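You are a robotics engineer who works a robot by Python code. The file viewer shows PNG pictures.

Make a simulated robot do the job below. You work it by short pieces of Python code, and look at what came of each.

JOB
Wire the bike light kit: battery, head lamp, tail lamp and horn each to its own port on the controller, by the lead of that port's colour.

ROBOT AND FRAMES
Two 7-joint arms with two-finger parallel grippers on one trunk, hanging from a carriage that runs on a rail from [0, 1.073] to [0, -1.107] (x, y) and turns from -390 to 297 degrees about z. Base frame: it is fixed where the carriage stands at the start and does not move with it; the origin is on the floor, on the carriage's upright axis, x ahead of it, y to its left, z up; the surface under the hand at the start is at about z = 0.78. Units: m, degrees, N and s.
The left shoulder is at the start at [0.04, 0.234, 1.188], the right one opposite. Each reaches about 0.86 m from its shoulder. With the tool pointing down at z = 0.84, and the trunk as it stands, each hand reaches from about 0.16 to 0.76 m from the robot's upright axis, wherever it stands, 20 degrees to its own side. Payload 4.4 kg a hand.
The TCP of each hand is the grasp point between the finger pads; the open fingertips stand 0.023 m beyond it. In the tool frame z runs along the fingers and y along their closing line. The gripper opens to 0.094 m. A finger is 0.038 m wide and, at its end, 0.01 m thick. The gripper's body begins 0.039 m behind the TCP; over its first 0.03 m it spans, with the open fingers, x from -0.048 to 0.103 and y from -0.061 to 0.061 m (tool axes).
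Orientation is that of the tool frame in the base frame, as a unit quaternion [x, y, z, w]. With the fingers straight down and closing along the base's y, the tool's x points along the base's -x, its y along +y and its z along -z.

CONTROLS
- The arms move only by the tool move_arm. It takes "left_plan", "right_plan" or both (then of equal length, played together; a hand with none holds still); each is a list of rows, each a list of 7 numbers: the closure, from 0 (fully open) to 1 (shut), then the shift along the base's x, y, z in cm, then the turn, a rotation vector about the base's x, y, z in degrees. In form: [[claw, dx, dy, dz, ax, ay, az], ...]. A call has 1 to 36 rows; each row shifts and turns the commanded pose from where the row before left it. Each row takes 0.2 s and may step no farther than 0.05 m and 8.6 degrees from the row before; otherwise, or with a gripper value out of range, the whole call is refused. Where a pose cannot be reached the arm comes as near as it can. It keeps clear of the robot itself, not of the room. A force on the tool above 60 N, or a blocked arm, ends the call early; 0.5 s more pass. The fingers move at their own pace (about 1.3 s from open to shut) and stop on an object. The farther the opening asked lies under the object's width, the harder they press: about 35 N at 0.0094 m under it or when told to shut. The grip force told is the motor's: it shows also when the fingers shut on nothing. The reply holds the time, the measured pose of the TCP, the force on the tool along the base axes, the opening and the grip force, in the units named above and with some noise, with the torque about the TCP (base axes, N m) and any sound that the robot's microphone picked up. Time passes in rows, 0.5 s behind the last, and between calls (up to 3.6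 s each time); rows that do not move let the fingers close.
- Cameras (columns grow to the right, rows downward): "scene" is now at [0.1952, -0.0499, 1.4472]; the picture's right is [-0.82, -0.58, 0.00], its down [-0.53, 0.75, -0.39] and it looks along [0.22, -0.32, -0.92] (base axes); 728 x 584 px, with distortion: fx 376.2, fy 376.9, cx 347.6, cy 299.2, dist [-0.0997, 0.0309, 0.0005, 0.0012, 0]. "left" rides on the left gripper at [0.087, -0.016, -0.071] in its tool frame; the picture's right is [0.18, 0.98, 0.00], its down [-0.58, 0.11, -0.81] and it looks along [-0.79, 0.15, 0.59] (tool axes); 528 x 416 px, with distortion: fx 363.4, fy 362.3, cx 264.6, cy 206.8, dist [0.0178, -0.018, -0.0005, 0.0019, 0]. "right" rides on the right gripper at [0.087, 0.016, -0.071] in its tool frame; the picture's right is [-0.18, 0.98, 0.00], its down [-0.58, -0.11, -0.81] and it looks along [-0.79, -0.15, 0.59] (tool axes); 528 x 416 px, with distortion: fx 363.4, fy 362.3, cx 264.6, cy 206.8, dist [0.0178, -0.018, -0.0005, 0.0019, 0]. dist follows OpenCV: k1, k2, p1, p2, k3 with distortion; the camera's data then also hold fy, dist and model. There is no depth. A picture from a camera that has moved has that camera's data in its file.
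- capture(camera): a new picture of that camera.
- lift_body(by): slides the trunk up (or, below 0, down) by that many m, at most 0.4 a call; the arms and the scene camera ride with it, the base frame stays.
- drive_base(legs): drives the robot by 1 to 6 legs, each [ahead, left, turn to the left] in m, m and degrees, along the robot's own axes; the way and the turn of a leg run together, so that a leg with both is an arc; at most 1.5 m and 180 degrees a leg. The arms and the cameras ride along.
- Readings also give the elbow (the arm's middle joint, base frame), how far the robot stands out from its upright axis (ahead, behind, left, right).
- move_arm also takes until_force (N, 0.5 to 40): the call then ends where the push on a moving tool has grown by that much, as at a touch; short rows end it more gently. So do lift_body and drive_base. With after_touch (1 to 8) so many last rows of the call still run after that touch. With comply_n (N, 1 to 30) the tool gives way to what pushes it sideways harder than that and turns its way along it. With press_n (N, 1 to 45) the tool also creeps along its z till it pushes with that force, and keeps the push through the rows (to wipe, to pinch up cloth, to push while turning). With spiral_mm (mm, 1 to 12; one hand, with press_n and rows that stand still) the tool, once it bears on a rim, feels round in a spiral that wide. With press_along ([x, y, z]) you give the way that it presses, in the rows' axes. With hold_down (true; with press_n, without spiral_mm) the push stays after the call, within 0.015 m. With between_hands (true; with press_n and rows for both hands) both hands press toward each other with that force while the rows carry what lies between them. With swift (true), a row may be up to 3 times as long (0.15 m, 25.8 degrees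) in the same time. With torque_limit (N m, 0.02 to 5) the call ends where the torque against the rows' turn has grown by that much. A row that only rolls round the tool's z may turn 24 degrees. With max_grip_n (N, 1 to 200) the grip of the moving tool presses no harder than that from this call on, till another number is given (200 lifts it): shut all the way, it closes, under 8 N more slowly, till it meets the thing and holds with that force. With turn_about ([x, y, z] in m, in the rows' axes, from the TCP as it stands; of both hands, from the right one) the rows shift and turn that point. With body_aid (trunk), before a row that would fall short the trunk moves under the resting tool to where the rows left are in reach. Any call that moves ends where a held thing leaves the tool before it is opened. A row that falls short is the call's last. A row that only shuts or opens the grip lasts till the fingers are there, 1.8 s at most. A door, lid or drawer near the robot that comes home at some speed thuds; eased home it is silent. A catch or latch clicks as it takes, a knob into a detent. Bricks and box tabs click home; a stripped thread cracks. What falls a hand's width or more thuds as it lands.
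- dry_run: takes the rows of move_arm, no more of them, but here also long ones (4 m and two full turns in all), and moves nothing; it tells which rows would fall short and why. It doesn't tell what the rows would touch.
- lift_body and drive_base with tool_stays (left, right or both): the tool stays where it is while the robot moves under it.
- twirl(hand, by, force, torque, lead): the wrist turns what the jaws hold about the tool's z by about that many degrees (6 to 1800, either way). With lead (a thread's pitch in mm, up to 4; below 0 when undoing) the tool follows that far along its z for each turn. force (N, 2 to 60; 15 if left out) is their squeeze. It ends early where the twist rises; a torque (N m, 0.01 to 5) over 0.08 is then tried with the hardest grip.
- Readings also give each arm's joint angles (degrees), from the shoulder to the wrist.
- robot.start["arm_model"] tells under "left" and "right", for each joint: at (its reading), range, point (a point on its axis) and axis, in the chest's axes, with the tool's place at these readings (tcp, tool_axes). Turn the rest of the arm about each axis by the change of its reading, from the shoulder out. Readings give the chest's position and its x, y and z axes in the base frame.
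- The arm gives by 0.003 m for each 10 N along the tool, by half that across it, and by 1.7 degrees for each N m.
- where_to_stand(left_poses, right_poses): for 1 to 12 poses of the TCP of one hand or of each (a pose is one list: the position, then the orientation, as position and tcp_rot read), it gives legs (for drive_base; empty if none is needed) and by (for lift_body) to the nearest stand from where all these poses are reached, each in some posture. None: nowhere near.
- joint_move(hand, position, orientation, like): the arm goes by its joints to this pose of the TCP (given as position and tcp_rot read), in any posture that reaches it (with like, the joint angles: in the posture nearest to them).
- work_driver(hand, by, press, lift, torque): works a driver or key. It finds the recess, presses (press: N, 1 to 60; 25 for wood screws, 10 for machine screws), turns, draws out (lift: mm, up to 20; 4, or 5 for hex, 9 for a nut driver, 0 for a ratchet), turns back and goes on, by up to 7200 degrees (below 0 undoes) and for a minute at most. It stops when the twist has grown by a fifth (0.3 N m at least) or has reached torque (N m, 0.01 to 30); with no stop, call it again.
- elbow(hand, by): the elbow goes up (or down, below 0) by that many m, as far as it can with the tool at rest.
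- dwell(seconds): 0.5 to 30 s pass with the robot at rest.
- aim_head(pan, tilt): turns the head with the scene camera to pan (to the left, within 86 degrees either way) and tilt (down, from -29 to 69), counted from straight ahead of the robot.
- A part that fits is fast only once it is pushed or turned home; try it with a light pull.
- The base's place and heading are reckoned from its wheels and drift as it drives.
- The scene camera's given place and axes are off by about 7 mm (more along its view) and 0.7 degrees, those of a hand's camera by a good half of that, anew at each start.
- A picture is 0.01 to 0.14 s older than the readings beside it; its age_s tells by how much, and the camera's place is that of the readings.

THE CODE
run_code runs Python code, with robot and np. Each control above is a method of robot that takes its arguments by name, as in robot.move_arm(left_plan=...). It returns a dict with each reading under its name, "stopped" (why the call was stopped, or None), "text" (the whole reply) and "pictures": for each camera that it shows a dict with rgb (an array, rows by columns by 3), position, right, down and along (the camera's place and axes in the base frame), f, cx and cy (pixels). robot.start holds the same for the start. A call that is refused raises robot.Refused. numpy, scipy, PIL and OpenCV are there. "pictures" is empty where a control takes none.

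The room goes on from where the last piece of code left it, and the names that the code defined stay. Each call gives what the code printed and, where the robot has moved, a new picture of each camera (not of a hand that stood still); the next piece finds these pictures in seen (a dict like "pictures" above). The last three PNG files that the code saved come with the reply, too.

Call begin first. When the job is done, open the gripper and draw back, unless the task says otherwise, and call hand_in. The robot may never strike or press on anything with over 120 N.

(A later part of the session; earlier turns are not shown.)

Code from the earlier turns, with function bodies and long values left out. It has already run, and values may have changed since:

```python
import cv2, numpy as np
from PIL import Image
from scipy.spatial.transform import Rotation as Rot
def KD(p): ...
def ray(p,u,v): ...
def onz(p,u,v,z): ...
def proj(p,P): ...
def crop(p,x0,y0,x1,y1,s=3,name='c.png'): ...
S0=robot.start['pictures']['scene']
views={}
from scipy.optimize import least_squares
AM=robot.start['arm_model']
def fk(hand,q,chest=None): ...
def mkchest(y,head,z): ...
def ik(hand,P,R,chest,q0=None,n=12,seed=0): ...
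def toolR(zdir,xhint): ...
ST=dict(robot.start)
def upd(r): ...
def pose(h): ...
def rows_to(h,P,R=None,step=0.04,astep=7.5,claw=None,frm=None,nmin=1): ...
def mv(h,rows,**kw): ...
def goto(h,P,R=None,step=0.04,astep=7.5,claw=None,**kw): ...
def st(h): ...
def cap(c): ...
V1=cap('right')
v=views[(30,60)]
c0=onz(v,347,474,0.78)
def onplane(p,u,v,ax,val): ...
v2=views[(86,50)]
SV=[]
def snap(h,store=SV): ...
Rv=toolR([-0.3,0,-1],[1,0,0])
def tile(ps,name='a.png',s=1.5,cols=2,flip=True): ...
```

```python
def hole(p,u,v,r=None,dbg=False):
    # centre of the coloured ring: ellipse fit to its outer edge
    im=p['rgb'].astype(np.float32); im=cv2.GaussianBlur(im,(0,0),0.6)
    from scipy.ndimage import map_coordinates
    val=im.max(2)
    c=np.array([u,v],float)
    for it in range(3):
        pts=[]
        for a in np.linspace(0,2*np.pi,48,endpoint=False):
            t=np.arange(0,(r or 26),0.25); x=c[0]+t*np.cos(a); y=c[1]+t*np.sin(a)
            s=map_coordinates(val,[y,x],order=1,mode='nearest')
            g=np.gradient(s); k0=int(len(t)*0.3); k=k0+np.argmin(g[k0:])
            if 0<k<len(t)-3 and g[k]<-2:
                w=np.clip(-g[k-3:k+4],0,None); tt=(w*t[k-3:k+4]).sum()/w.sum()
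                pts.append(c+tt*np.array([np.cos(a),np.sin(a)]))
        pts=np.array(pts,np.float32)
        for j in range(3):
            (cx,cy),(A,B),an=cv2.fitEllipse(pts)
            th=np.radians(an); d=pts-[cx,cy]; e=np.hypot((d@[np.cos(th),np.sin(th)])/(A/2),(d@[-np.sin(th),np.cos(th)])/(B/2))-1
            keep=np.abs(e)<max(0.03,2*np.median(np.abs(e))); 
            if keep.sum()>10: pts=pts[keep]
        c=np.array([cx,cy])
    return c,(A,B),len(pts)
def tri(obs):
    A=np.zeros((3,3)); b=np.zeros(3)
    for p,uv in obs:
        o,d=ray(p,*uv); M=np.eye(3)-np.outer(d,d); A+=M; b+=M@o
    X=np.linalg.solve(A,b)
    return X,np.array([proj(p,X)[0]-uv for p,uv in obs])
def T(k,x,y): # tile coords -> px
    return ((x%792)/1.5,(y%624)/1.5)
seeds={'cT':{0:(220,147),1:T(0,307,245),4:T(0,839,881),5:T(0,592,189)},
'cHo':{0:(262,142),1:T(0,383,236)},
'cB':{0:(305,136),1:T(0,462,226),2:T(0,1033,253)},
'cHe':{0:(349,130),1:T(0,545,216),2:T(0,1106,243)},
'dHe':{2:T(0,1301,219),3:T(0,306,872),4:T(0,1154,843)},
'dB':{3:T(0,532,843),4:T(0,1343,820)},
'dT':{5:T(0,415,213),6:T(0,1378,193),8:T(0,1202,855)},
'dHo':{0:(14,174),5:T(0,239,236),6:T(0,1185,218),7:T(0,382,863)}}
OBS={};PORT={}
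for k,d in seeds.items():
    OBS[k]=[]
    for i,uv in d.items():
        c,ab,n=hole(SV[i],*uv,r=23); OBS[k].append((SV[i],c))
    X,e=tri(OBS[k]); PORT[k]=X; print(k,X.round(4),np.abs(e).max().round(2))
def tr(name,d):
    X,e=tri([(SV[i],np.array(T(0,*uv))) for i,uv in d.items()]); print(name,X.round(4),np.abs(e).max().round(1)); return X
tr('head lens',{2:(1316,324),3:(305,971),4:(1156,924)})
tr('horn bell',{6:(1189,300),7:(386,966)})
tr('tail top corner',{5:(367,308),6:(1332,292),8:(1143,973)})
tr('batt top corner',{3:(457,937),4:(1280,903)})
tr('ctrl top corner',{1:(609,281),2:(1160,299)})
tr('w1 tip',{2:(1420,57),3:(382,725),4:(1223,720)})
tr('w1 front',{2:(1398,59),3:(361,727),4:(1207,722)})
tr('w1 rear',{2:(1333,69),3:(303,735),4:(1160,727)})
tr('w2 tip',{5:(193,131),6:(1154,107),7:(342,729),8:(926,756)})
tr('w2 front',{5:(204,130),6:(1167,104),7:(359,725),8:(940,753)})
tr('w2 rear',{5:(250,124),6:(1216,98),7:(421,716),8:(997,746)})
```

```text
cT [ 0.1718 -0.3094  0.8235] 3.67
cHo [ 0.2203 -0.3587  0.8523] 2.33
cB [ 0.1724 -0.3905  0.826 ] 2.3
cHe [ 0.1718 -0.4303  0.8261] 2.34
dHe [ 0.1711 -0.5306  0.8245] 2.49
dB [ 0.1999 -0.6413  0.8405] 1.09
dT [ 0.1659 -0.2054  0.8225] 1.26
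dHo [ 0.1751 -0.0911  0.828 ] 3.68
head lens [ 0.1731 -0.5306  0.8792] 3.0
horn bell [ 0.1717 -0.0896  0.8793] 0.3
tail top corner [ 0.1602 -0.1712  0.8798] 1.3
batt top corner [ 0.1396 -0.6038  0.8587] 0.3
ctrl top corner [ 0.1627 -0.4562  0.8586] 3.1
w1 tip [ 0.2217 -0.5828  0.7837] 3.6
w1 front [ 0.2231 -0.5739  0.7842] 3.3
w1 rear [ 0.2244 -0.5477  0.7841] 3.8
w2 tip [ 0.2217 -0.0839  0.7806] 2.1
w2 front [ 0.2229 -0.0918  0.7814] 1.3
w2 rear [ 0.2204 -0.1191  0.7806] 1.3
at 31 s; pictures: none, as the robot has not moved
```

```python
for i in range(4):
    r=robot.capture(camera='right'); p=r['pictures']['right']; print(p['position'],p['along'],r.get('right_position'),r.get('right_tcp_rot'))
def graspR(head,th=45):
    f=np.array([np.cos(np.radians(head)),np.sin(np.radians(head)),0]); t=np.radians(th)
    return toolR(f*np.sin(t)+np.array([0,0,-np.cos(t)]),f)
def follow(hand,q,path,chest):
    rg=np.array(AM[hand]['range']); mid=rg.mean(1); half=(rg[:,1]-rg[:,0])/2; out=[]
    for P,R in path:
        q0=q.copy()
        def f(q):
            p,r,_=fk(hand,q,chest)
            return np.r_[(p-P)*100,Rot.from_matrix(r@R.T).as_rotvec()*20,0.1*((q-mid)/half)**5,0.002*(q-q0)]
        o=least_squares(f,np.clip(q,rg[:,0]+.1,rg[:,1]-.1),bounds=(rg[:,0],rg[:,1]),x_scale=57,max_nfev=30); q=o.x
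        out.append((np.linalg.norm(o.fun[:6]),q.copy(),fk(hand,q,chest)[2][3]))
    return out
for zc in (1.188,1.27):
  ch=mkchest(0,0,zc); print('chest',zc)
  for nm,P,hd in [('horn',[0.195,-0.09,0.85],180),('ctrl',[0.195,-0.37,0.85],180),('batt',[0.195,-0.64,0.85],180),('w1',[0.22,-0.55,0.81],-90),('w2',[0.22,-0.115,0.81],90),('b1',[0.4,-0.62,0.81],-90),('y2',[0.37,-0.03,0.81],90)]:
    o=ik('right',np.array(P),graspR(hd),ch,None,n=8)
    print(nm)
    seen_=set()
    for m,q,e in o:
        if (q[5]>0) in seen_: continue
        seen_.add(q[5]>0); print('  ',round(m),q.round(),e.round(2))
```

```text
[ 0.4136 -0.2365  0.9548] [-0.9297  0.1476 -0.3376] None None
[ 0.4136 -0.2365  0.9548] [-0.9297  0.1476 -0.3376] None None
[ 0.4136 -0.2365  0.9548] [-0.9297  0.1476 -0.3376] None None
[ 0.4136 -0.2365  0.9548] [-0.9297  0.1476 -0.3376] None None
chest 1.188
horn
   19 [  61.   33. -102.  125.   99.  -80.   90.] [ 0.33 -0.41  1.02]
   18 [  62.   33. -102.  126.  -81.   79.  -90.] [ 0.33 -0.41  1.02]
ctrl
   18 [  60.   77. -101.  126.   95.  -91.   48.] [ 0.13 -0.59  1.13]
   18 [  60.   77. -101.  126.  -85.   91. -132.] [ 0.13 -0.59  1.13]
batt
   32 [ 63.   9. 102.  91.  72.  75.  84.] [ 0.36 -0.32  1.01]
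   31 [  60.    8.   99.   91. -105.  -79.  -97.] [ 0.35 -0.32  1.  ]
w1
   18 [ 16.  88. -72. 126.  23. -88. -27.] [ 0.06 -0.61  1.15]
   12 [-10.  -5.  45. 126. 152.  82.  41.] [-0.   -0.22  0.81]
w2
   7 [   3.   53.  -53.  137. -127.   51.  -32.] [ 0.07 -0.52  0.95]
b1
   33 [  13.   10.   35.   95.  -34.  -82. -130.] [ 0.15 -0.32  0.84]
   21 [ 24.  -2.  52.  95. 134.  70.  35.] [ 0.21 -0.25  0.85]
y2
   29 [  25.   33.  -56.  115. -117.   60.  -34.] [ 0.19 -0.42  0.9 ]
   29 [  8.  18. -32. 115.  55. -81. 133.] [ 0.12 -0.33  0.83]
chest 1.27
horn
   29 [  51.   31. -102.  115.   91.  -80.   83.] [ 0.3  -0.4   1.06]
   29 [  52.   31. -102.  115.  -88.   79.  -97.] [ 0.3  -0.4   1.06]
ctrl
   29 [ 48.  70. -98. 115.  89. -85.  45.] [ 0.15 -0.58  1.16]
   29 [  54.   70. -105.  115.  -90.   83. -135.] [ 0.16 -0.58  1.17]
batt
   32 [ 52.   9. 103.  81.  80.  77.  92.] [ 0.33 -0.32  1.04]
   32 [ 51.   9. 102.  81. -98. -79. -88.] [ 0.32 -0.32  1.04]
w1
   31 [ -27.   16.   23.  113.  -21.  -82. -102.] [-0.09 -0.35  0.94]
   12 [-17.  -1.  37. 113. 152.  74.  59.] [-0.05 -0.25  0.9 ]
w2
   21 [   3.   51.  -60.  123. -126.   41.  -41.] [ 0.07 -0.51  1.01]
b1
   36 [ 25.  64. -59.  83.  24. -79. -55.] [ 0.13 -0.56  1.11]
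   24 [ 14.   6.  41.  83. 140.  68.  53.] [ 0.15 -0.29  0.92]
y2
   41 [  21.   31.  -58.  103. -116.   52.  -45.] [ 0.17 -0.4   0.96]
   39 [  5.  16. -32. 103.  54. -73. 121.] [ 0.1  -0.32  0.91]
at 31 s; pictures: none, as the robot has not moved
```

```python
upd(robot.lift_body(by=0.09)); print(ST['chest position']); st('right')
CV=[]
def lookpose(target,head,tilt,dist,roll=0,flip=False):
    # camera on the far side; aim the direction 42 deg off tool z at target
    f=np.array([np.cos(np.radians(head)),np.sin(np.radians(head)),0]); t=np.radians(tilt)
    R=toolR(f*np.sin(t)+np.array([0,0,-np.cos(t)]),f if flip else -f)
    R=Rot.from_rotvec(f*np.radians(roll)).as_matrix()@R
    cam=np.array([0.087,0.016,-0.071]); d=np.array([-np.sin(np.radians(42)),-0.12,np.cos(np.radians(42))]); d/=np.linalg.norm(d)
    return np.array(target)-R@(cam+d*dist),R
tg=np.array([0.168,-0.37,0.825])
for hd,tl,ds,rl in [(180,15,0.30,0),(205,15,0.28,0),(215,5,0.26,10),(180,22,0.235,0),(160,15,0.28,0),(155,5,0.26,-15),(180,0,0.27,0)]:
    P,R=lookpose(tg,hd,tl,ds,rl); print(P.round(3))
    goto('right',P,R); snap('right',CV); print(ST['right_joint angles'],ST['right_elbow'])
tile(CV,s=1,cols=3)
```

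```text
[-0.0002, 0.0005, 1.2819]
right pos [ 0.309  -0.2201  1.0016] F [-0.4, 0.3, -0.5] T [-0.04, 0.01, 0.01] w 0.0939 g 0.1 q [59.0, 55.9, -79.1, 132.9, 83.5, -94.5, -104.2] elb [0.2435, -0.5268, 1.1644]
[ 0.315 -0.39   0.941]
goto err 0.0043 0.3 []
[51.1, 77.1, -79.8, 121.2, 78.3, -81.6, -135.5] [0.1311, -0.5922, 1.2147]
[ 0.294 -0.33   0.93 ]
goto err 0.0044 0.2 []
[52.0, 70.3, -85.2, 130.0, 68.8, -86.8, -143.2] [0.1636, -0.5775, 1.1876]
[ 0.244 -0.311  0.939]
[47.4, 72.0, -89.7, 144.0, 45.9, -88.5, -137.3] [0.1483, -0.581, 1.1812]
[ 0.27  -0.382  0.894]
[45.8, 75.7, -84.8, 120.4, 77.1, -78.3, -134.0] [0.1304, -0.5881, 1.1973]
[ 0.285 -0.431  0.93 ]
[47.0, 85.3, -80.7, 120.1, 82.5, -72.1, -126.0] [0.0896, -0.6057, 1.2423]
[ 0.236 -0.45   0.93 ]
[40.8, 99.7, -87.1, 126.0, 83.4, -40.0, -132.8] [0.0173, -0.6113, 1.3072]
[ 0.26  -0.386  0.953]
[42.9, 89.4, -79.8, 137.5, 60.8, -66.5, -125.6] [0.0683, -0.607, 1.2615]
at 45 s; pictures: scene, right, left, a.png
```

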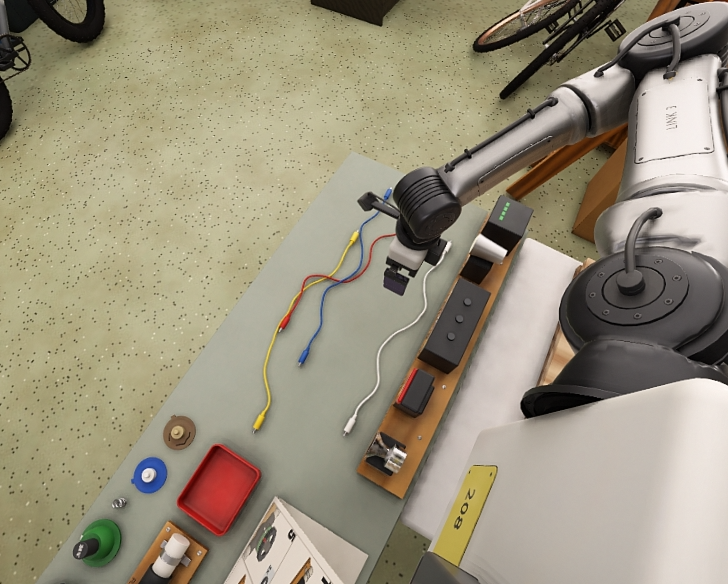

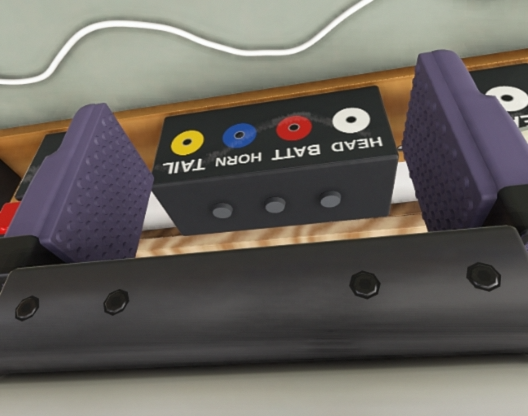

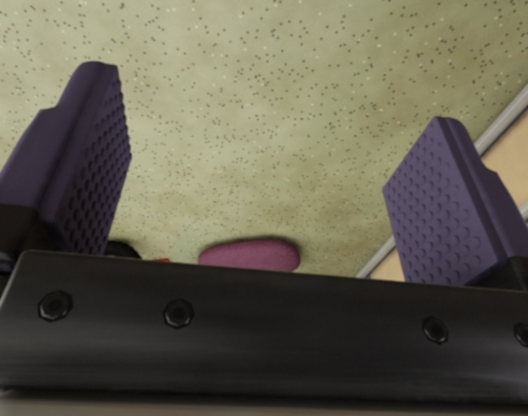

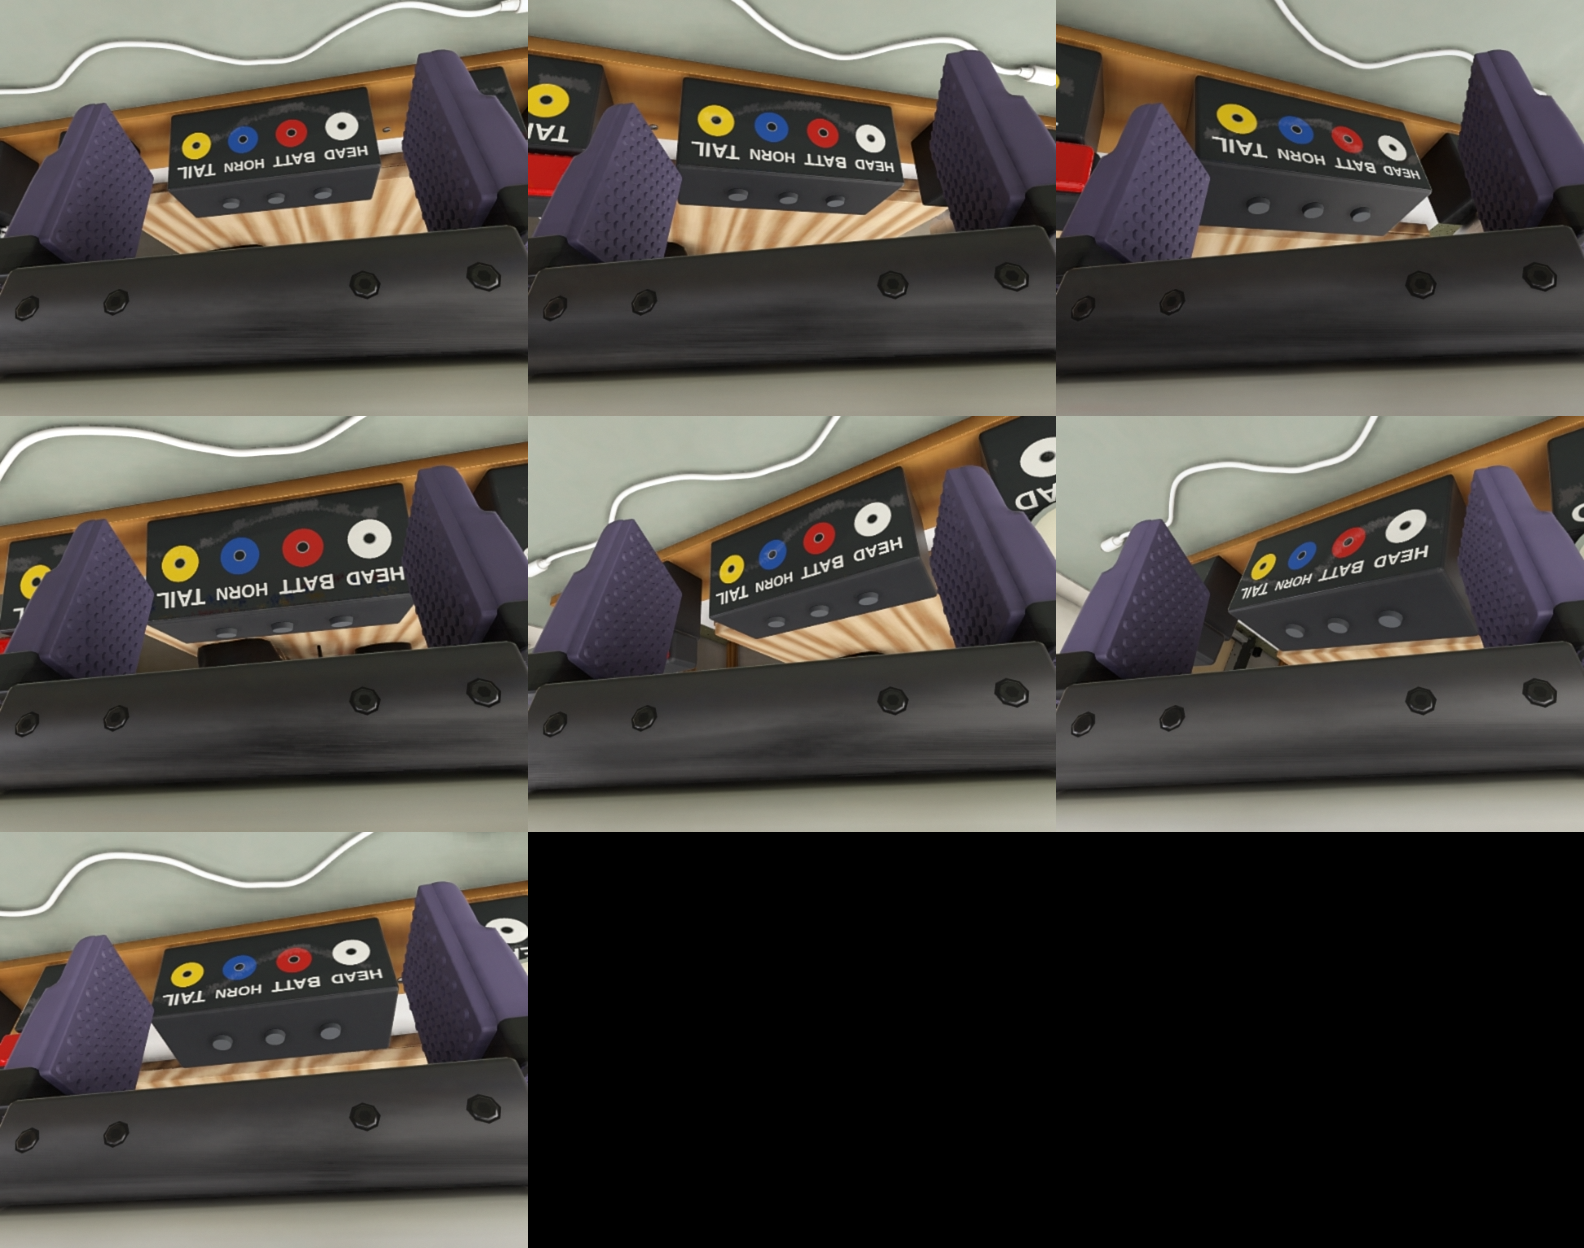

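```python
goto('right',np.array([0.33,-0.37,0.98]),toolR([0,0,-1],[1,0,0]))
mv('right',[[0,0,0,0,0,0,-7.5]]*24); st('right')
for hd,tl,ds,rl in [(180,70,0.24,0),(180,60,0.2,0),(195,65,0.22,0),(165,65,0.22,0),(180,70,0.2,15),(180,55,0.19,0)]:
    P,R=lookpose(tg,hd,tl,ds,rl,flip=True); print(P.round(3))
    goto('right',P,R); snap('right',CV); print(ST['right_joint angles'],ST['right_elbow'])
tile(CV[7:],s=1,cols=3)
```

```text
goto err 0.0033 0.3 []
right pos [ 0.3277 -0.3691  0.9782] F [0.8, 0.2, 0.0] T [0.01, 0.02, 0.02] w 0.0939 g 0.1 q [47.2, 80.8, -71.9, 131.6, 68.5, -76.5, 52.3] elb [0.1131, -0.6004, 1.2271]
[ 0.243 -0.357  0.929]
[49.4, 62.6, -89.3, 104.6, 110.9, -112.2, 46.1] [0.1942, -0.5536, 1.1547]
[ 0.211 -0.362  0.903]
[45.9, 66.7, -89.3, 110.7, 101.7, -101.7, 45.1] [0.1665, -0.5649, 1.1583]
[ 0.221 -0.345  0.917]
[53.6, 59.8, -97.9, 112.0, 100.4, -110.3, 44.5] [0.2106, -0.5395, 1.1537]
[ 0.226 -0.375  0.917]
[53.8, 69.8, -97.7, 105.1, 115.6, -97.3, 45.4] [0.1666, -0.5753, 1.1843]
[ 0.224 -0.345  0.89 ]
goto err 0.0038 0.5 []
[55.3, 57.4, -103.9, 102.9, 108.3, -105.4, 58.5] [0.2226, -0.5359, 1.15]
[ 0.202 -0.363  0.897]
goto err 0.0031 0.3 []
[53.9, 68.6, -101.0, 113.8, 99.0, -93.6, 44.6] [0.1709, -0.5736, 1.1841]
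at 62 s; pictures: scene, right, a.png
```

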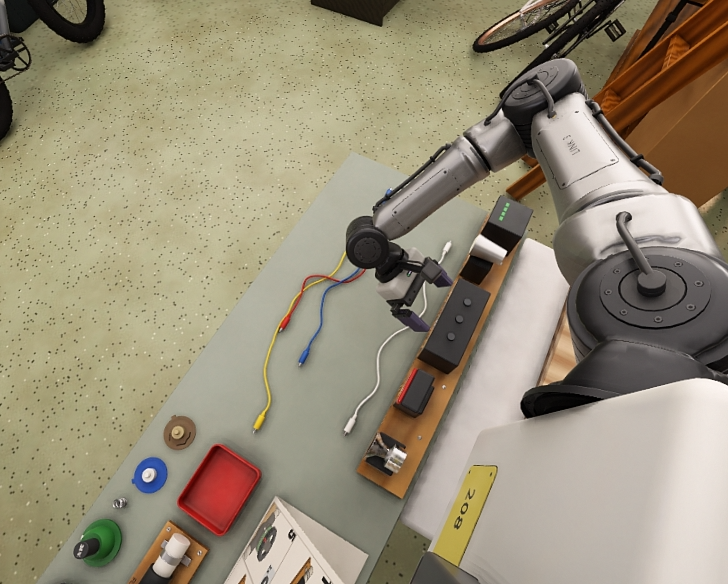

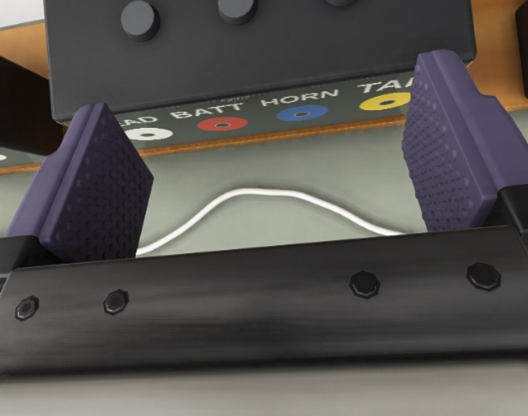

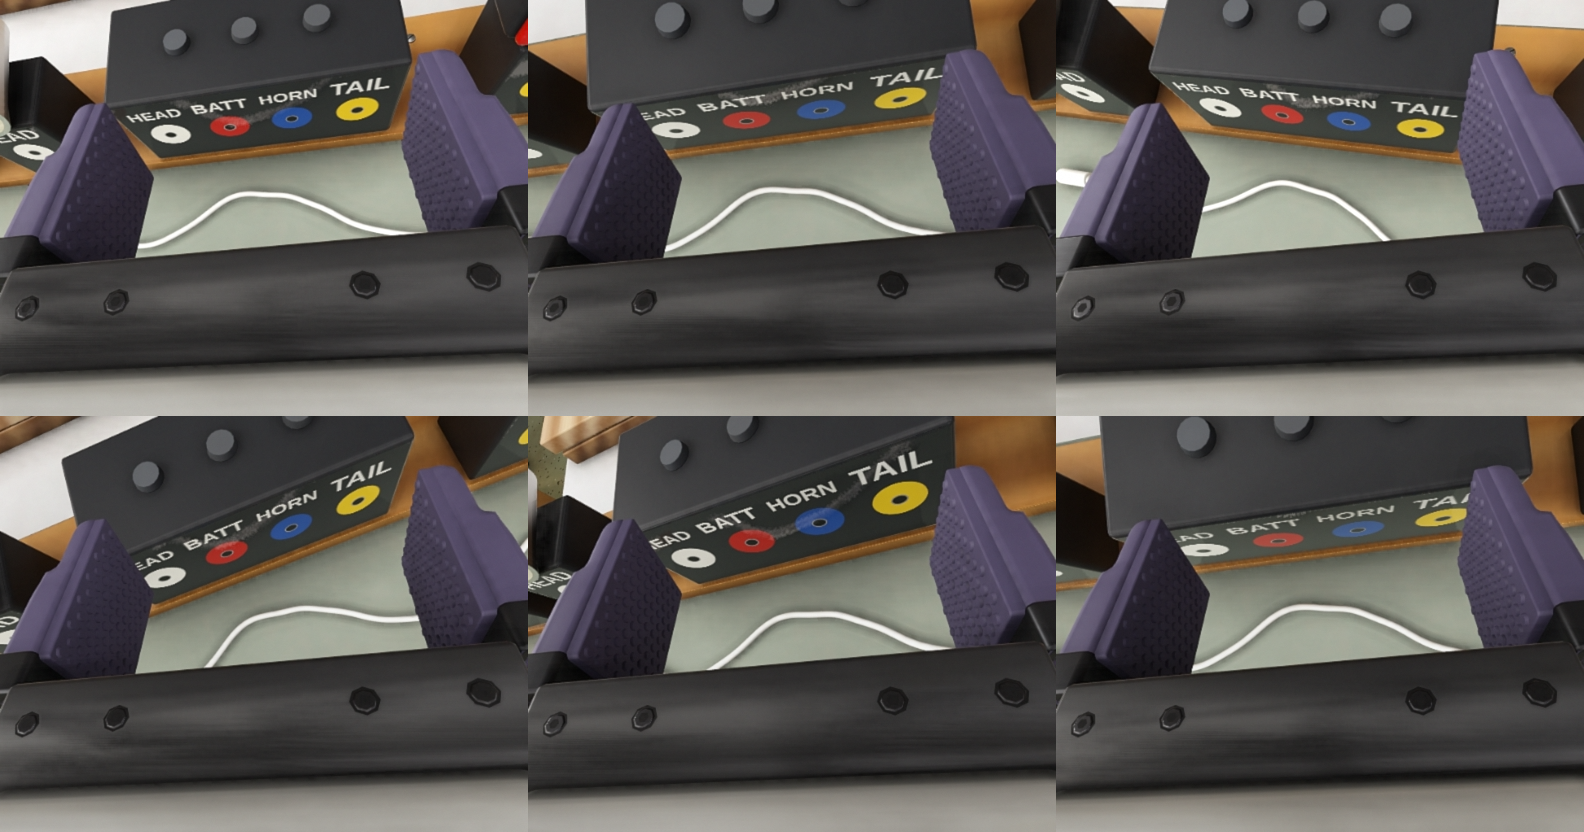

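```python
from scipy.ndimage import map_coordinates
def rect(p,C,ex,ey,half=(0.02,0.02),res=0.00025):
    a=np.arange(-half[0],half[0]+1e-9,res); b=np.arange(-half[1],half[1]+1e-9,res)
    A,B=np.meshgrid(a,b); P=np.array(C)+A[...,None]*np.array(ex)+B[...,None]*np.array(ey)
    uv=proj(p,P.reshape(-1,3)).reshape(A.shape+(2,)).astype(np.float32)
    return cv2.remap(p['rgb'],uv[...,0],uv[...,1],cv2.INTER_CUBIC),uv
def findport(p,uv0,x=0.168,col='w'):
    C=onplane(p,*uv0,0,x)
    im,uv=rect(p,C,[0,1,0],[0,0,-1],(0.019,0.019)); f=im.astype(np.float32)
    g={'w':f.mean(2),'y':f[...,0]+f[...,1]-2*f[...,2],'r':f[...,0]-f[...,1],'b':f[...,2]-f[...,0]}[col]
    n=60; yy,xx=np.mgrid[-n:n+1,-n:n+1]*0.25; rr=np.hypot(xx,yy)
    best=None
    for R_ in (11.5,12,12.5,13):
        t=cv2.GaussianBlur(((rr>3.2)&(rr<R_)).astype(np.float32),(0,0),2)
        m=cv2.matchTemplate(g,t,cv2.TM_CCOEFF_NORMED); j,i=np.unravel_index(m.argmax(),m.shape)
        if best is None or m.max()>best[0]:
            di=dj=0
            if 0<i<m.shape[1]-1 and 0<j<m.shape[0]-1:
                di=0.5*(m[j,i-1]-m[j,i+1])/(m[j,i-1]-2*m[j,i]+m[j,i+1]); dj=0.5*(m[j-1,i]-m[j+1,i])/(m[j-1,i]-2*m[j,i]+m[j+1,i])
            best=(m.max(),i+n+di,j+n+dj,R_)
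    s,i,j,R_=best
    return np.array([map_coordinates(uv[...,k],[[j],[i]],order=1)[0] for k in (0,1)],float),s,R_
cs={0:[(196,146),(243,139),(291,133),(341,126)],1:[(187,121),(243,127),(295,132),(342,138)],2:[(181,118),(240,129),(291,139),(336,147)],
3:[(180,147),(239,139),(302,131),(369,122)],4:[(204,153),(244,138),(290,121),(344,103)],5:[(208,150),(246,139),(292,126),(350,109)],6:[(187,142),(239,135),(293,127),(350,120)],
7:[(357,109),(291,118),(229,127),(171,134)],8:[(372,98),(293,110),(219,121),(149,131)],9:[(364,129),(292,121),(226,115),(164,108)],10:[(358,84),(291,111),(227,137),(165,162)],11:[(372,83),(292,106),(224,126),(165,142)],12:[(387,102),(302,114),(222,125),(149,135)]}
COL={'cT':'y','cHo':'b','cB':'r','cHe':'w','dT':'y','dHo':'b','dB':'r','dHe':'w'}
OB=[]
for i,l in cs.items():
    for k,uv in zip(['cT','cHo','cB','cHe'],l):
        c,s,R_=findport(CV[i],uv,col=COL[k]); OB.append((k,CV[i],c,s))
for k,d in seeds.items():
    for i,uv in d.items():
        c,s,R_=findport(SV[i],uv,col=COL[k]); OB.append((k,SV[i],c,s))
print(np.round([o[3] for o in OB],2))
def corr(p,m):
    q=dict(p); Rc=np.stack([p['right'],p['down'],p['along']],1)
    U,_,Vt=np.linalg.svd(Rc); Rc=U@Vt
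    q['position']=np.array(p['position'])+Rc@m[:3]; R2=Rc@Rot.from_rotvec(m[3:6]).as_matrix()
    q['right'],q['down'],q['along']=R2.T
    if len(m)>6: q['f']=p['f']*(1+m[6]); q['fy']=p['fy']*(1+m[6])
    return q
names=list(COL)
def ba(OB,nm=6):
    def f(x):
        m=x[:nm]; X=x[nm:].reshape(-1,3)
        return np.r_[np.concatenate([proj(corr(p,m),X[names.index(k)])[0]-c for k,p,c,s in OB]),m[:3]/0.01,m[3:6]/0.02]
    x0=np.r_[np.zeros(nm),np.concatenate([[0.168,PORT[k][1],0.825] for k in names])]
    o=least_squares(f,x0,loss='soft_l1',x_scale=0.001); return o
OBg=[o for o in OB if o[3]>0.8]
for nm in (6,7):
    o=ba(OBg,nm); print(o.x[:3].round(4),np.degrees(o.x[3:6]).round(2),o.x[6:nm]); print(dict(zip(names,o.x[nm:].reshape(-1,3).round(4).tolist()))); e=o.fun[:-6].reshape(-1,2); print(e.std(0))
ALL=CV+SV
for i,p in enumerate(ALL):
    ee=[e[j] for j,ob in enumerate(OBg) if ob[1] is p]; print(i,np.round(np.mean(ee,0),1),np.round(np.std(ee,0),1))
```

```text
[0.97 0.97 0.97 0.99 0.97 0.97 0.97 0.99 0.97 0.96 0.97 0.99 0.98 0.98
 0.98 0.99 0.97 0.97 0.98 0.99 0.95 0.96 0.96 0.99 0.97 0.96 0.97 0.99
 0.97 0.97 0.97 0.99 0.97 0.97 0.97 0.98 0.97 0.97 0.97 0.98 0.98 0.98
 0.97 0.96 0.99 0.98 0.98 0.99 0.9  0.96 0.95 0.87 0.97 0.98 0.81 0.88
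 0.97 0.97 0.97 0.98 0.91 0.99 0.99 0.99 0.99 0.99 0.99 0.98 0.97 0.97
 0.96 0.98 0.96 0.97 0.97 0.97]
[-0.0018  0.0032  0.001 ] [-0.52  0.86 -0.42] []
{'cT': [0.1665, -0.3118, 0.829], 'cHo': [0.1668, -0.352, 0.8294], 'cB': [0.1672, -0.3921, 0.8297], 'cHe': [0.1675, -0.4319, 0.8298], 'dT': [0.1632, -0.2072, 0.8278], 'dHo': [0.166, -0.0913, 0.8289], 'dB': [0.1989, -0.6423, 0.8458], 'dHe': [0.1657, -0.5317, 0.8291]}
[0.99949972 1.23717474]
[-0.0018  0.0033  0.0006] [-0.51  0.85 -0.42] [0.00129885]
{'cT': [0.1665, -0.3118, 0.829], 'cHo': [0.1668, -0.352, 0.8294], 'cB': [0.1672, -0.3921, 0.8297], 'cHe': [0.1675, -0.4319, 0.8298], 'dT': [0.1631, -0.2071, 0.8278], 'dHo': [0.1659, -0.0913, 0.8289], 'dB': [0.1986, -0.6423, 0.8456], 'dHe': [0.1657, -0.5317, 0.8291]}
[0.99762408 1.23825003]
0 [0.2 0.2] [0.1 0.3]
1 [-0.1  1.5] [0.2 0.1]
2 [ 0.1 -0.5] [0.2 0.1]
3 [ 0.4 -0.5] [0.3 0.3]
4 [-0.7 -0.7] [0.1 0.3]
5 [0.6 1.6] [0.1 0.4]
6 [-0.7 -0.4] [0.3 0.1]
7 [-1.2 -3. ] [0.2 0.1]
8 [ 0.2 -0.5] [0.5 0.1]
9 [3.  0.8] [0.4 0.1]
10 [-0.8 -0.9] [0.3 0.2]
11 [-1.   0.9] [0.4 0.1]
12 [1.5 1.4] [1.  0.3]
13 [0.5 1.1] [0.1 0.3]
14 [-0.6 -2.2] [0.1 0.3]
15 [ 0.1 -1.1] [0.2 0.3]
16 [-0.1 -0.2] [0.2 0. ]
17 [0.2 1.3] [0.3 0.8]
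18 [0.3 0.5] [0.6 0.4]
19 [-0.  -0.6] [0.  0.4]
20 [0.2 0.3] [0. 0.]
21 [-0.4 -0.3] [0. 0.]
at 62 s; pictures: none, as the robot has not moved
```

```python
o=ba(OBg,6); MR=o.x[:6].copy(); PORT=dict(zip(names,o.x[6:].reshape(-1,3)))
def intool(p):
    P,R=p['tcp']; return R.T@(p['position']-P),R.T@np.stack([p['right'],p['down'],p['along']],1)
for p in CV[:4]: 
    a,b=intool(p); print(a.round(4),b[:,2].round(4))
CAMT={'right':(np.mean([intool(p)[0] for p in ALL],0),np.mean([intool(p)[1] for p in ALL],0))}
tmp=[]
for i in range(5):
    p=snap('right',tmp); print(ST['right_position'],ST['right_tcp_rot'],findport(p,(222,125),col='r')[0].round(2))
def toolcam(p,m):
    q=dict(p); q['position']=CAMT['right'][0]; q['right'],q['down'],q['along']=CAMT['right'][1].T; return corr(q,m)
TC=toolcam(p,MR); print(TC['position'])
a,_=rect(TC,[0,-0.047,0],[1,0,0],[0,0,1],(0.035,0.04),0.0001); b,_=rect(TC,[0,0.047,0],[1,0,0],[0,0,1],(0.035,0.04),0.0001)
def grid(im,step=100,c=(350,400)):
    im=np.clip(im.astype(float)*1.6,0,255).astype(np.uint8).copy()
    for x in range(c[0]%step,im.shape[1],step): cv2.line(im,(x,0),(x,im.shape[0]),(255,0,0) if x==c[0] else (0,160,160),1)
    for y in range(c[1]%step,im.shape[0],step): cv2.line(im,(0,y),(im.shape[1],y),(255,0,0) if y==c[1] else (0,160,160),1)
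    return im
Image.fromarray(np.hstack([grid(a),grid(b)])).save('a.png')
```

```text
[ 0.0874  0.0153 -0.0723] [-0.7918 -0.1499  0.5921]
[ 0.0882  0.0171 -0.0705] [-0.7919 -0.1503  0.5918]
[ 0.0883  0.0171 -0.0725] [-0.7915 -0.1492  0.5927]
[ 0.0866  0.0152 -0.0711] [-0.7936 -0.1453  0.5909]
[0.2015, -0.3656, 0.8953] [-0.002, 0.886, 0.0, -0.464] [222.09 124.34]
[0.2015, -0.3656, 0.8953] [-0.002, 0.886, 0.0, -0.464] [222.06 124.38]
[0.2015, -0.3656, 0.8953] [-0.002, 0.886, 0.0, -0.464] [222.1 124.4]
[0.2015, -0.3656, 0.8953] [-0.002, 0.886, 0.0, -0.464] [222.15 124.39]
[0.2015, -0.3656, 0.8953] [-0.002, 0.886, 0.0, -0.464] [222.13 124.39]
[ 0.08523714  0.01385167 -0.07430739]
at 64 s; pictures: scene, a.png
```

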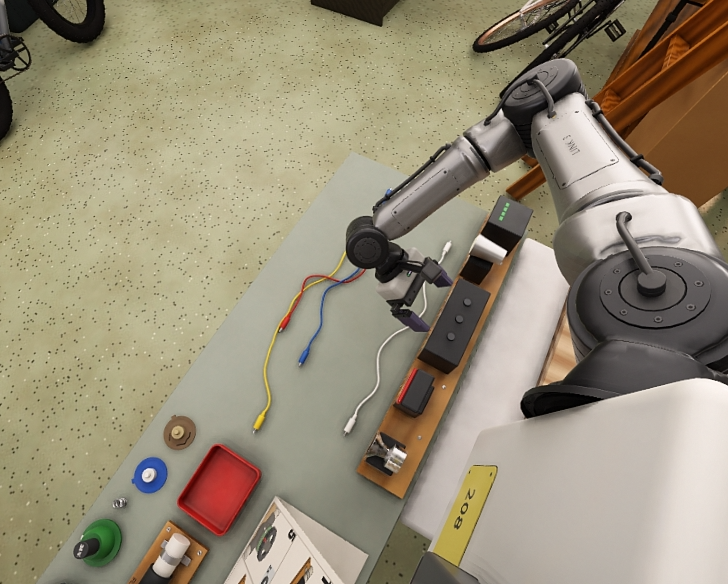

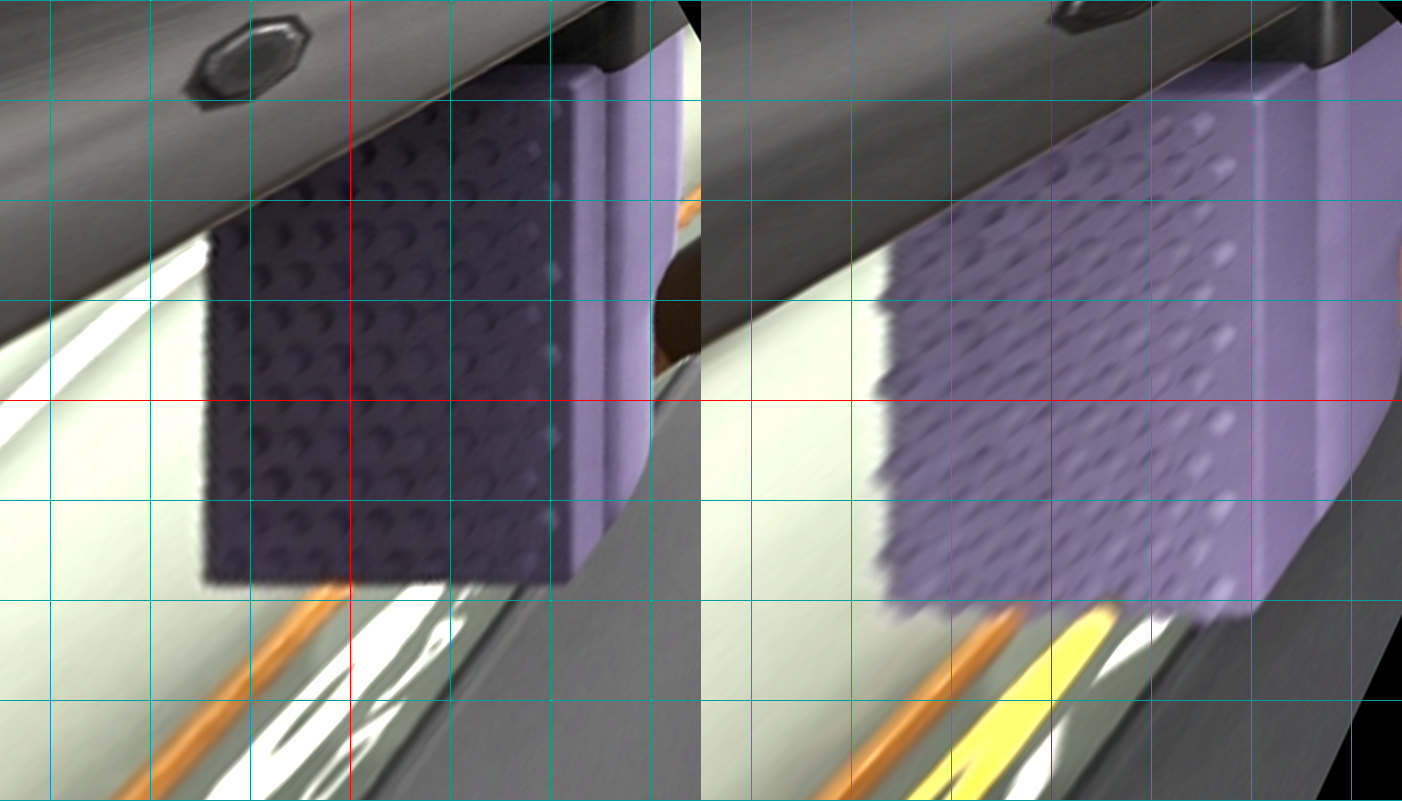

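```python
def fromtcp(p):
    q=dict(p); P,R=p['tcp']; q['position']=P+R@CAMT['right'][0]; q['right'],q['down'],q['along']=(R@CAMT['right'][1]).T; return q
cache={id(p):fromtcp(p) for p in ALL}
OB2=[(k,cache[id(p)],c,s) for k,p,c,s in OBg]
o2=ba(OB2,6); print(o2.x[:3].round(4),np.degrees(o2.x[3:6]).round(2)); print(dict(zip(names,o2.x[6:].reshape(-1,3).round(4).tolist()))); e=o2.fun[:-6].reshape(-1,2); print(e.std(0))
print(np.std([intool(p)[0] for p in ALL],0))
print(np.degrees(np.std([Rot.from_matrix(intool(p)[1]@CAMT['right'][1].T).as_rotvec() for p in ALL],0)))
for p in tmp: print(p['position'],p['along'])
print(CV[12]['position'],CV[12]['tcp'][0])
```

```text
[0.0017 0.0033 0.    ] [-0.47  0.2  -0.51]
{'cT': [0.1655, -0.3119, 0.8286], 'cHo': [0.1654, -0.3523, 0.8285], 'cB': [0.1655, -0.3928, 0.8283], 'cHe': [0.1656, -0.4332, 0.8283], 'dT': [0.1675, -0.207, 0.8299], 'dHo': [0.1659, -0.0917, 0.8296], 'dB': [0.1857, -0.6446, 0.8393], 'dHe': [0.1717, -0.5332, 0.8318]}
[1.08531161 0.49235058]
[0.00076023 0.00107419 0.00129367]
[0.09884611 0.06779983 0.06455465]
[ 0.2113 -0.3488  1.0083] [-0.0357 -0.1476 -0.9884]
[ 0.2113 -0.3488  1.0083] [-0.0357 -0.1476 -0.9884]
[ 0.2113 -0.3488  1.0083] [-0.0357 -0.1476 -0.9884]
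[ 0.2113 -0.3488  1.0083] [-0.0357 -0.1476 -0.9884]
[ 0.2113 -0.3488  1.0083] [-0.0357 -0.1476 -0.9884]
[ 0.2114 -0.3488  1.0083] [ 0.2016 -0.3656  0.8954]
at 64 s; pictures: none, as the robot has not moved
```

```python
for i,p in enumerate(ALL):
    q=cache[id(p)]; ee=[e[j] for j,ob in enumerate(OBg) if ob[1] is p]
    print(i,p['tcp'][0],((p['position']-q['position'])*1000).round(1),np.round(np.mean(ee,0),1))
def blend(p,wp,wr):
    q=fromtcp(p); r=dict(p)
    r['position']=wp*q['position']+(1-wp)*p['position']
    for k in('right','down','along'): r[k]=wr*q[k]+(1-wr)*p[k]
    return r
for wp,wr in [(0.5,0.5),(1,0),(0,1),(0.7,0.3)]:
    c={id(p):blend(p,wp,wr) for p in ALL}
    o3=ba([(k,c[id(p)],cc,s) for k,p,cc,s in OBg],6); print(wp,wr,o3.x[:3].round(4),np.degrees(o3.x[3:6]).round(2),o3.fun[:-6].reshape(-1,2).std(0)); print(o3.x[6:].reshape(-1,3).round(4).tolist())
```

```text
0 [ 0.3195 -0.391   0.9405] [-0.2  0.9  0. ] [-0.6  0.5]
1 [ 0.2906 -0.3284  0.9323] [ 0.6 -0.8 -1.8] [ 0.2 -0.5]
2 [ 0.2464 -0.3115  0.9376] [ 1.1 -0.3  0.4] [-0.2 -0.6]
3 [ 0.2699 -0.3822  0.8921] [-1.3  0.9 -0.7] [ 0.3 -0.2]
4 [ 0.2867 -0.4318  0.9314] [-0.3  0.3 -0.3] [-0.  -0.5]
5 [ 0.2364 -0.4493  0.9291] [ 1.1  1.4 -1.1] [0.3 0.7]
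6 [ 0.2613 -0.387   0.9548] [ 0.5 -0.8 -0.5] [ 0.7 -0.3]
7 [ 0.2412 -0.3582  0.929 ] [ 2.8  0.9 -0.4] [-0.  -0.1]
8 [ 0.2133 -0.3626  0.904 ] [2.2 1.9 0.3] [1.8 0.3]
9 [ 0.2225 -0.3447  0.9182] [-0.5 -0.4 -0.3] [ 0.6 -1.1]
10 [ 0.2239 -0.3754  0.9158] [2.1 1.8 0.5] [0.1 0.1]
11 [ 0.2265 -0.3424  0.892 ] [-0.9 -0.5 -1.9] [-2.6  0.6]
12 [ 0.2016 -0.3656  0.8954] [ 0.3  1.  -0.3] [-0.8  0. ]
13 [ 0.3618 -0.3825  0.9508] [2.1 2.  0.3] [-0.9  0.3]
14 [ 0.308  -0.379   0.9098] [0.5 0.1 2.1] [-0.2  0.4]
15 [ 0.3094 -0.4975  0.9101] [0.8 1.2 1.5] [-0.  0.]
16 [ 0.3097 -0.5985  0.9095] [0.4 0.2 0.6] [-0.1 -0.4]
17 [ 0.3609 -0.5808  0.9512] [-0.2 -0.  -1.9] [1.6 0.2]
18 [ 0.3611 -0.2212  0.9501] [-0.1  0.1 -0.7] [0.3 0.4]
19 [ 0.3593 -0.1206  0.9486] [-0.2  1.7 -0.8] [-0.2 -0.7]
20 [ 0.3098 -0.1191  0.9097] [ 0.8  0.5 -0.8] [-0.  -0.1]
21 [ 0.3096 -0.2196  0.911 ] [-0.6 -0.6 -0.2] [0.2 0.4]
0.5 0.5 [0.0001 0.0034 0.001 ] [-0.43  0.5  -0.49] [0.79327951 0.68021679]
[[0.166, -0.312, 0.8287], [0.1661, -0.3522, 0.8289], [0.1663, -0.3924, 0.8289], [0.1665, -0.4325, 0.8289], [0.165, -0.207, 0.8284], [0.1658, -0.0914, 0.829], [0.1924, -0.6433, 0.8425], [0.1684, -0.5324, 0.8301]]
1 0 [0.0005 0.0024 0.0008] [-0.62  0.5  -0.46] [1.02782417 0.58046511]
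[[0.165, -0.3121, 0.8284], [0.1651, -0.3524, 0.8284], [0.1652, -0.3928, 0.8283], [0.1654, -0.433, 0.8283], [0.168, -0.2077, 0.8305], [0.165, -0.0922, 0.8291], [0.167, -0.6476, 0.8289], [0.1683, -0.533, 0.8298]]
0 1 [-0.0011  0.0044  0.0003] [-0.31  0.67 -0.41] [0.91378107 1.31145607]
[[0.1671, -0.3118, 0.8293], [0.1673, -0.352, 0.8296], [0.1675, -0.3922, 0.8298], [0.1678, -0.4321, 0.8299], [0.163, -0.2066, 0.8274], [0.1662, -0.0907, 0.8289], [0.2167, -0.6394, 0.856], [0.1688, -0.532, 0.8312]]
0.7 0.3 [0.0003 0.0031 0.0011] [-0.48  0.49 -0.49] [0.84703035 0.53063104]
[[0.1656, -0.312, 0.8285], [0.1657, -0.3523, 0.8286], [0.1659, -0.3926, 0.8286], [0.1661, -0.4327, 0.8286], [0.166, -0.2073, 0.8291], [0.1654, -0.0918, 0.8289], [0.1829, -0.6449, 0.8373], [0.1683, -0.5326, 0.8299]]
at 64 s; pictures: none, as the robot has not moved
```

```python
c={id(p):blend(p,0.6,0.4) for p in ALL}
o3=ba([(k,c[id(p)],cc,s) for k,p,cc,s in OBg],6); MR=o3.x[:6].copy()
for k,X in zip(names,o3.x[6:].reshape(-1,3)): PORT[k]=X
PORT['dB']=np.array([0.166,-0.6478,0.8287])
for k in PORT: PORT[k][0]=0.166; PORT[k][2]=0.8287
def cal(p): return corr(blend(p,0.6,0.4),MR)
goto('right',np.array([0.30,-0.37,0.96]))
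goto('right',np.array([0.36,-0.40,0.96]),graspR(180,0),claw=0.8); st('right')
RL=toolR([0,-1,-1],[0,1,0])
rows=rows_to('left',np.array([0.40,-0.17,1.03]),RL)
print(robot.dry_run(left_plan=[[float(x) for x in r] for r in rows])['text'])
out=follow('left',np.array(ST['left_joint angles']),[(np.array([0.49,0,1.13]),Rot.from_rotvec(0.5*Rot.from_matrix(RL@pose('left')[1].T).as_rotvec()).as_matrix()@pose('left')[1]),(np.array([0.40,-0.17,1.03]),RL)],mkchest(0,0,1.28))
for a in out: print(round(a[0],2),a[1].round(),a[2].round(2))
```

```text
right pos [ 0.358  -0.4018  0.961 ] F [0.5, 0.6, 0.7] T [0.0, 0.01, -0.01] w 0.0191 g 0.0 q [62.7, 80.2, -89.4, 122.5, 71.4, -70.5, 45.6] elb [0.125, -0.5955, 1.2425]
every row is in reach
0.0 [ 83.  27. -81. 109.  79. -74.  39.] [0.39 0.38 1.24]
0.0 [ 70.  10. -90. 104.  66. -46.   5.] [0.39 0.27 1.15]
at 67 s; pictures: scene, right
```

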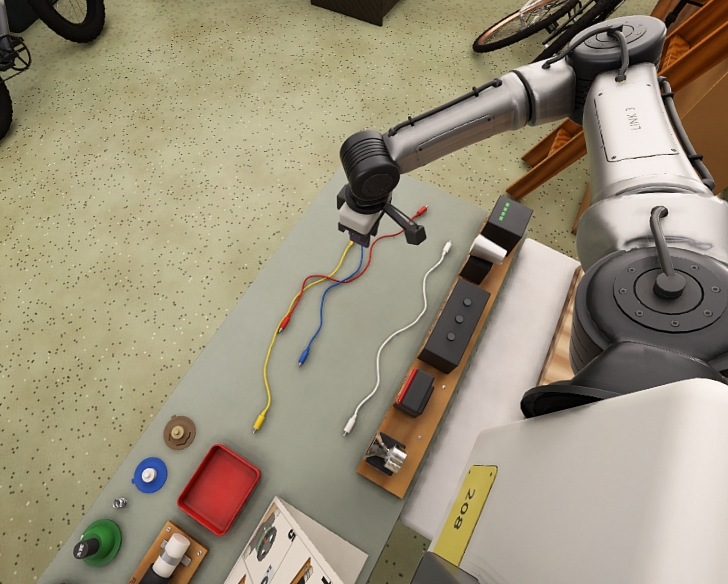

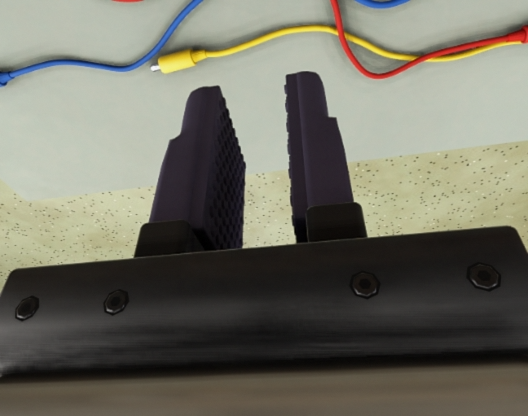

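```python
goto('left',np.array([0.38,-0.2,1.04]),RL); st('left')
LV=[]; p=snap('left',LV)
P,R=pose('right')
im,_=rect(p,P+R@np.array([0.02,0,-0.04]),R[:,0],R[:,2],(0.1,0.08),0.0002)
Image.fromarray(grid(im,50,(400,600))).save('a.png')
```

```text
left pos [ 0.3781 -0.2015  1.0391] F [0.6, 0.8, -0.3] T [0.01, -0.02, -0.01] w 0.094 g 0.1 q [69.3, 5.8, -90.3, 103.7, 62.3, -47.8, 10.1] elb [0.3887, 0.2431, 1.1496]
at 71 s; pictures: scene, left, a.png
```

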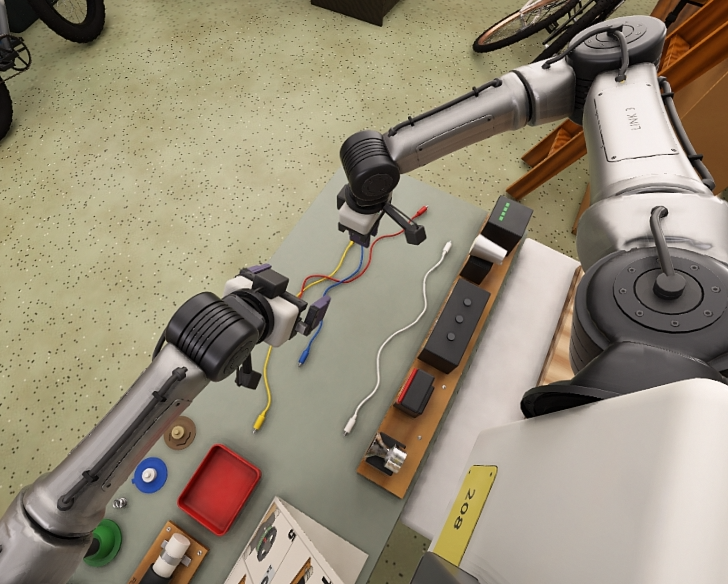

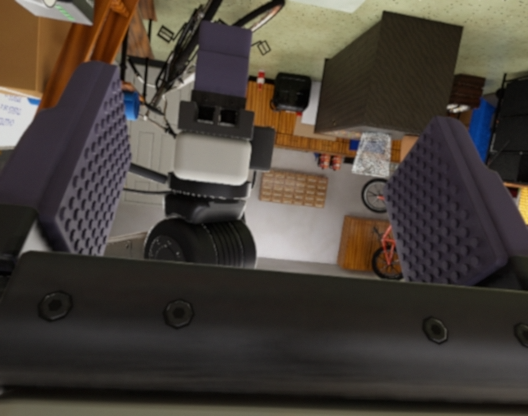

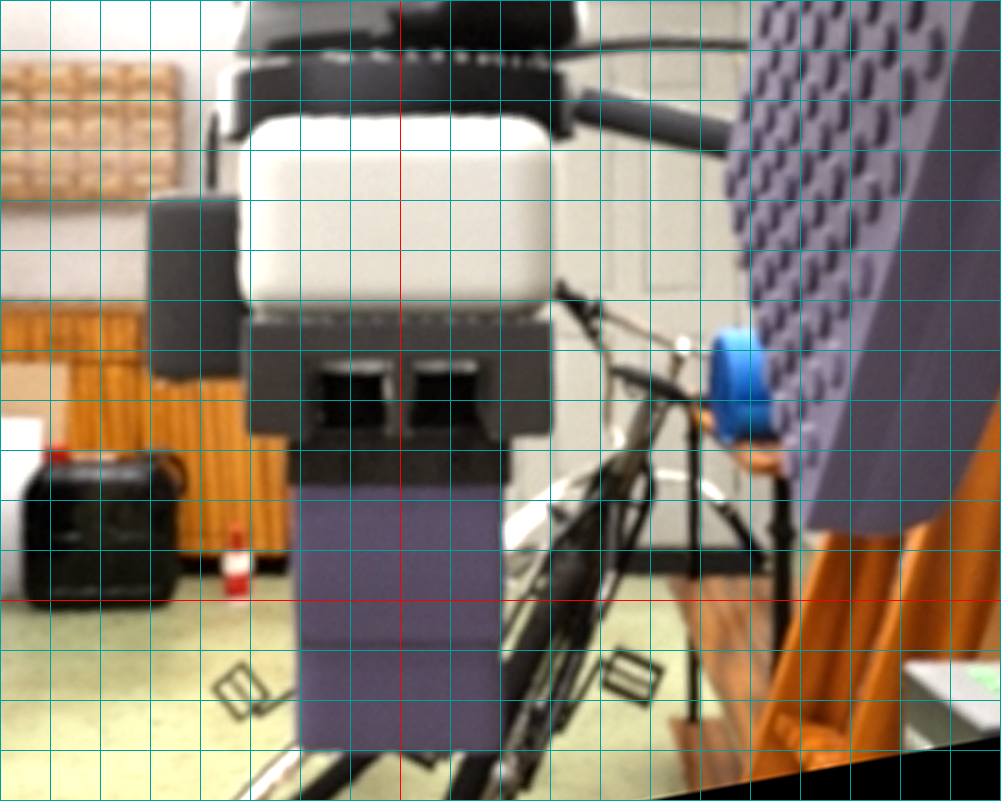

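```python
def faceview(p,k,half=(0.04,0.06)):
    im,_=rect(cal(p),PORT[k]+[0,0,0.03],[0,1,0],[0,0,-1],half,0.0002)
    im=im.copy()
    for y in range(0,im.shape[0],50): cv2.line(im,(0,y),(25,y),(255,0,0),1); cv2.putText(im,str(int(90-y/5)),(26,y+4),0,0.4,(255,0,0))
    cv2.drawMarker(im,(im.shape[1]//2,450),(0,255,0),0,20)
    return im
Image.fromarray(np.hstack([faceview(SV[6],'dHo'),faceview(SV[5],'dT'),faceview(SV[4],'dHe'),faceview(SV[4],'dB')])).save('a.png')
def tr(name,d):
    X,e=tri([(cal(SV[i]),np.array(T(0,*uv))) for i,uv in d.items()]); print(name,X.round(4),np.abs(e).max().round(1)); return X
tr('head lens',{2:(1316,324),3:(305,971),4:(1156,924)})
tr('horn bell',{6:(1189,300),7:(386,966),5:(231,313)})
tr('tail top corner',{5:(367,308),6:(1332,292),8:(1143,973)})
tr('w1 tip',{2:(1420,57),3:(382,725),4:(1223,720)})
tr('w1 front',{2:(1398,59),3:(361,727),4:(1207,722)})
tr('w1 rear',{2:(1333,69),3:(303,735),4:(1160,727)})
tr('w2 tip',{5:(193,131),6:(1154,107),7:(342,729),8:(926,756)})
tr('w2 front',{5:(204,130),6:(1167,104),7:(359,725),8:(940,753)})
tr('w2 rear',{5:(250,124),6:(1216,98),7:(421,716),8:(997,746)})
```

```text
head lens [ 0.1703 -0.5329  0.8843] 0.7
horn bell [ 0.1743 -0.0931  0.8862] 1.2
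tail top corner [ 0.1604 -0.1738  0.8861] 0.6
w1 tip [ 0.2194 -0.5838  0.7891] 1.6
w1 front [ 0.2208 -0.5748  0.7897] 1.3
w1 rear [ 0.222  -0.5488  0.7899] 1.9
w2 tip [ 0.2189 -0.0856  0.7874] 1.2
w2 front [ 0.2201 -0.0934  0.7882] 0.4
w2 rear [ 0.2179 -0.1205  0.7871] 0.6
at 71 s; pictures: a.png
```

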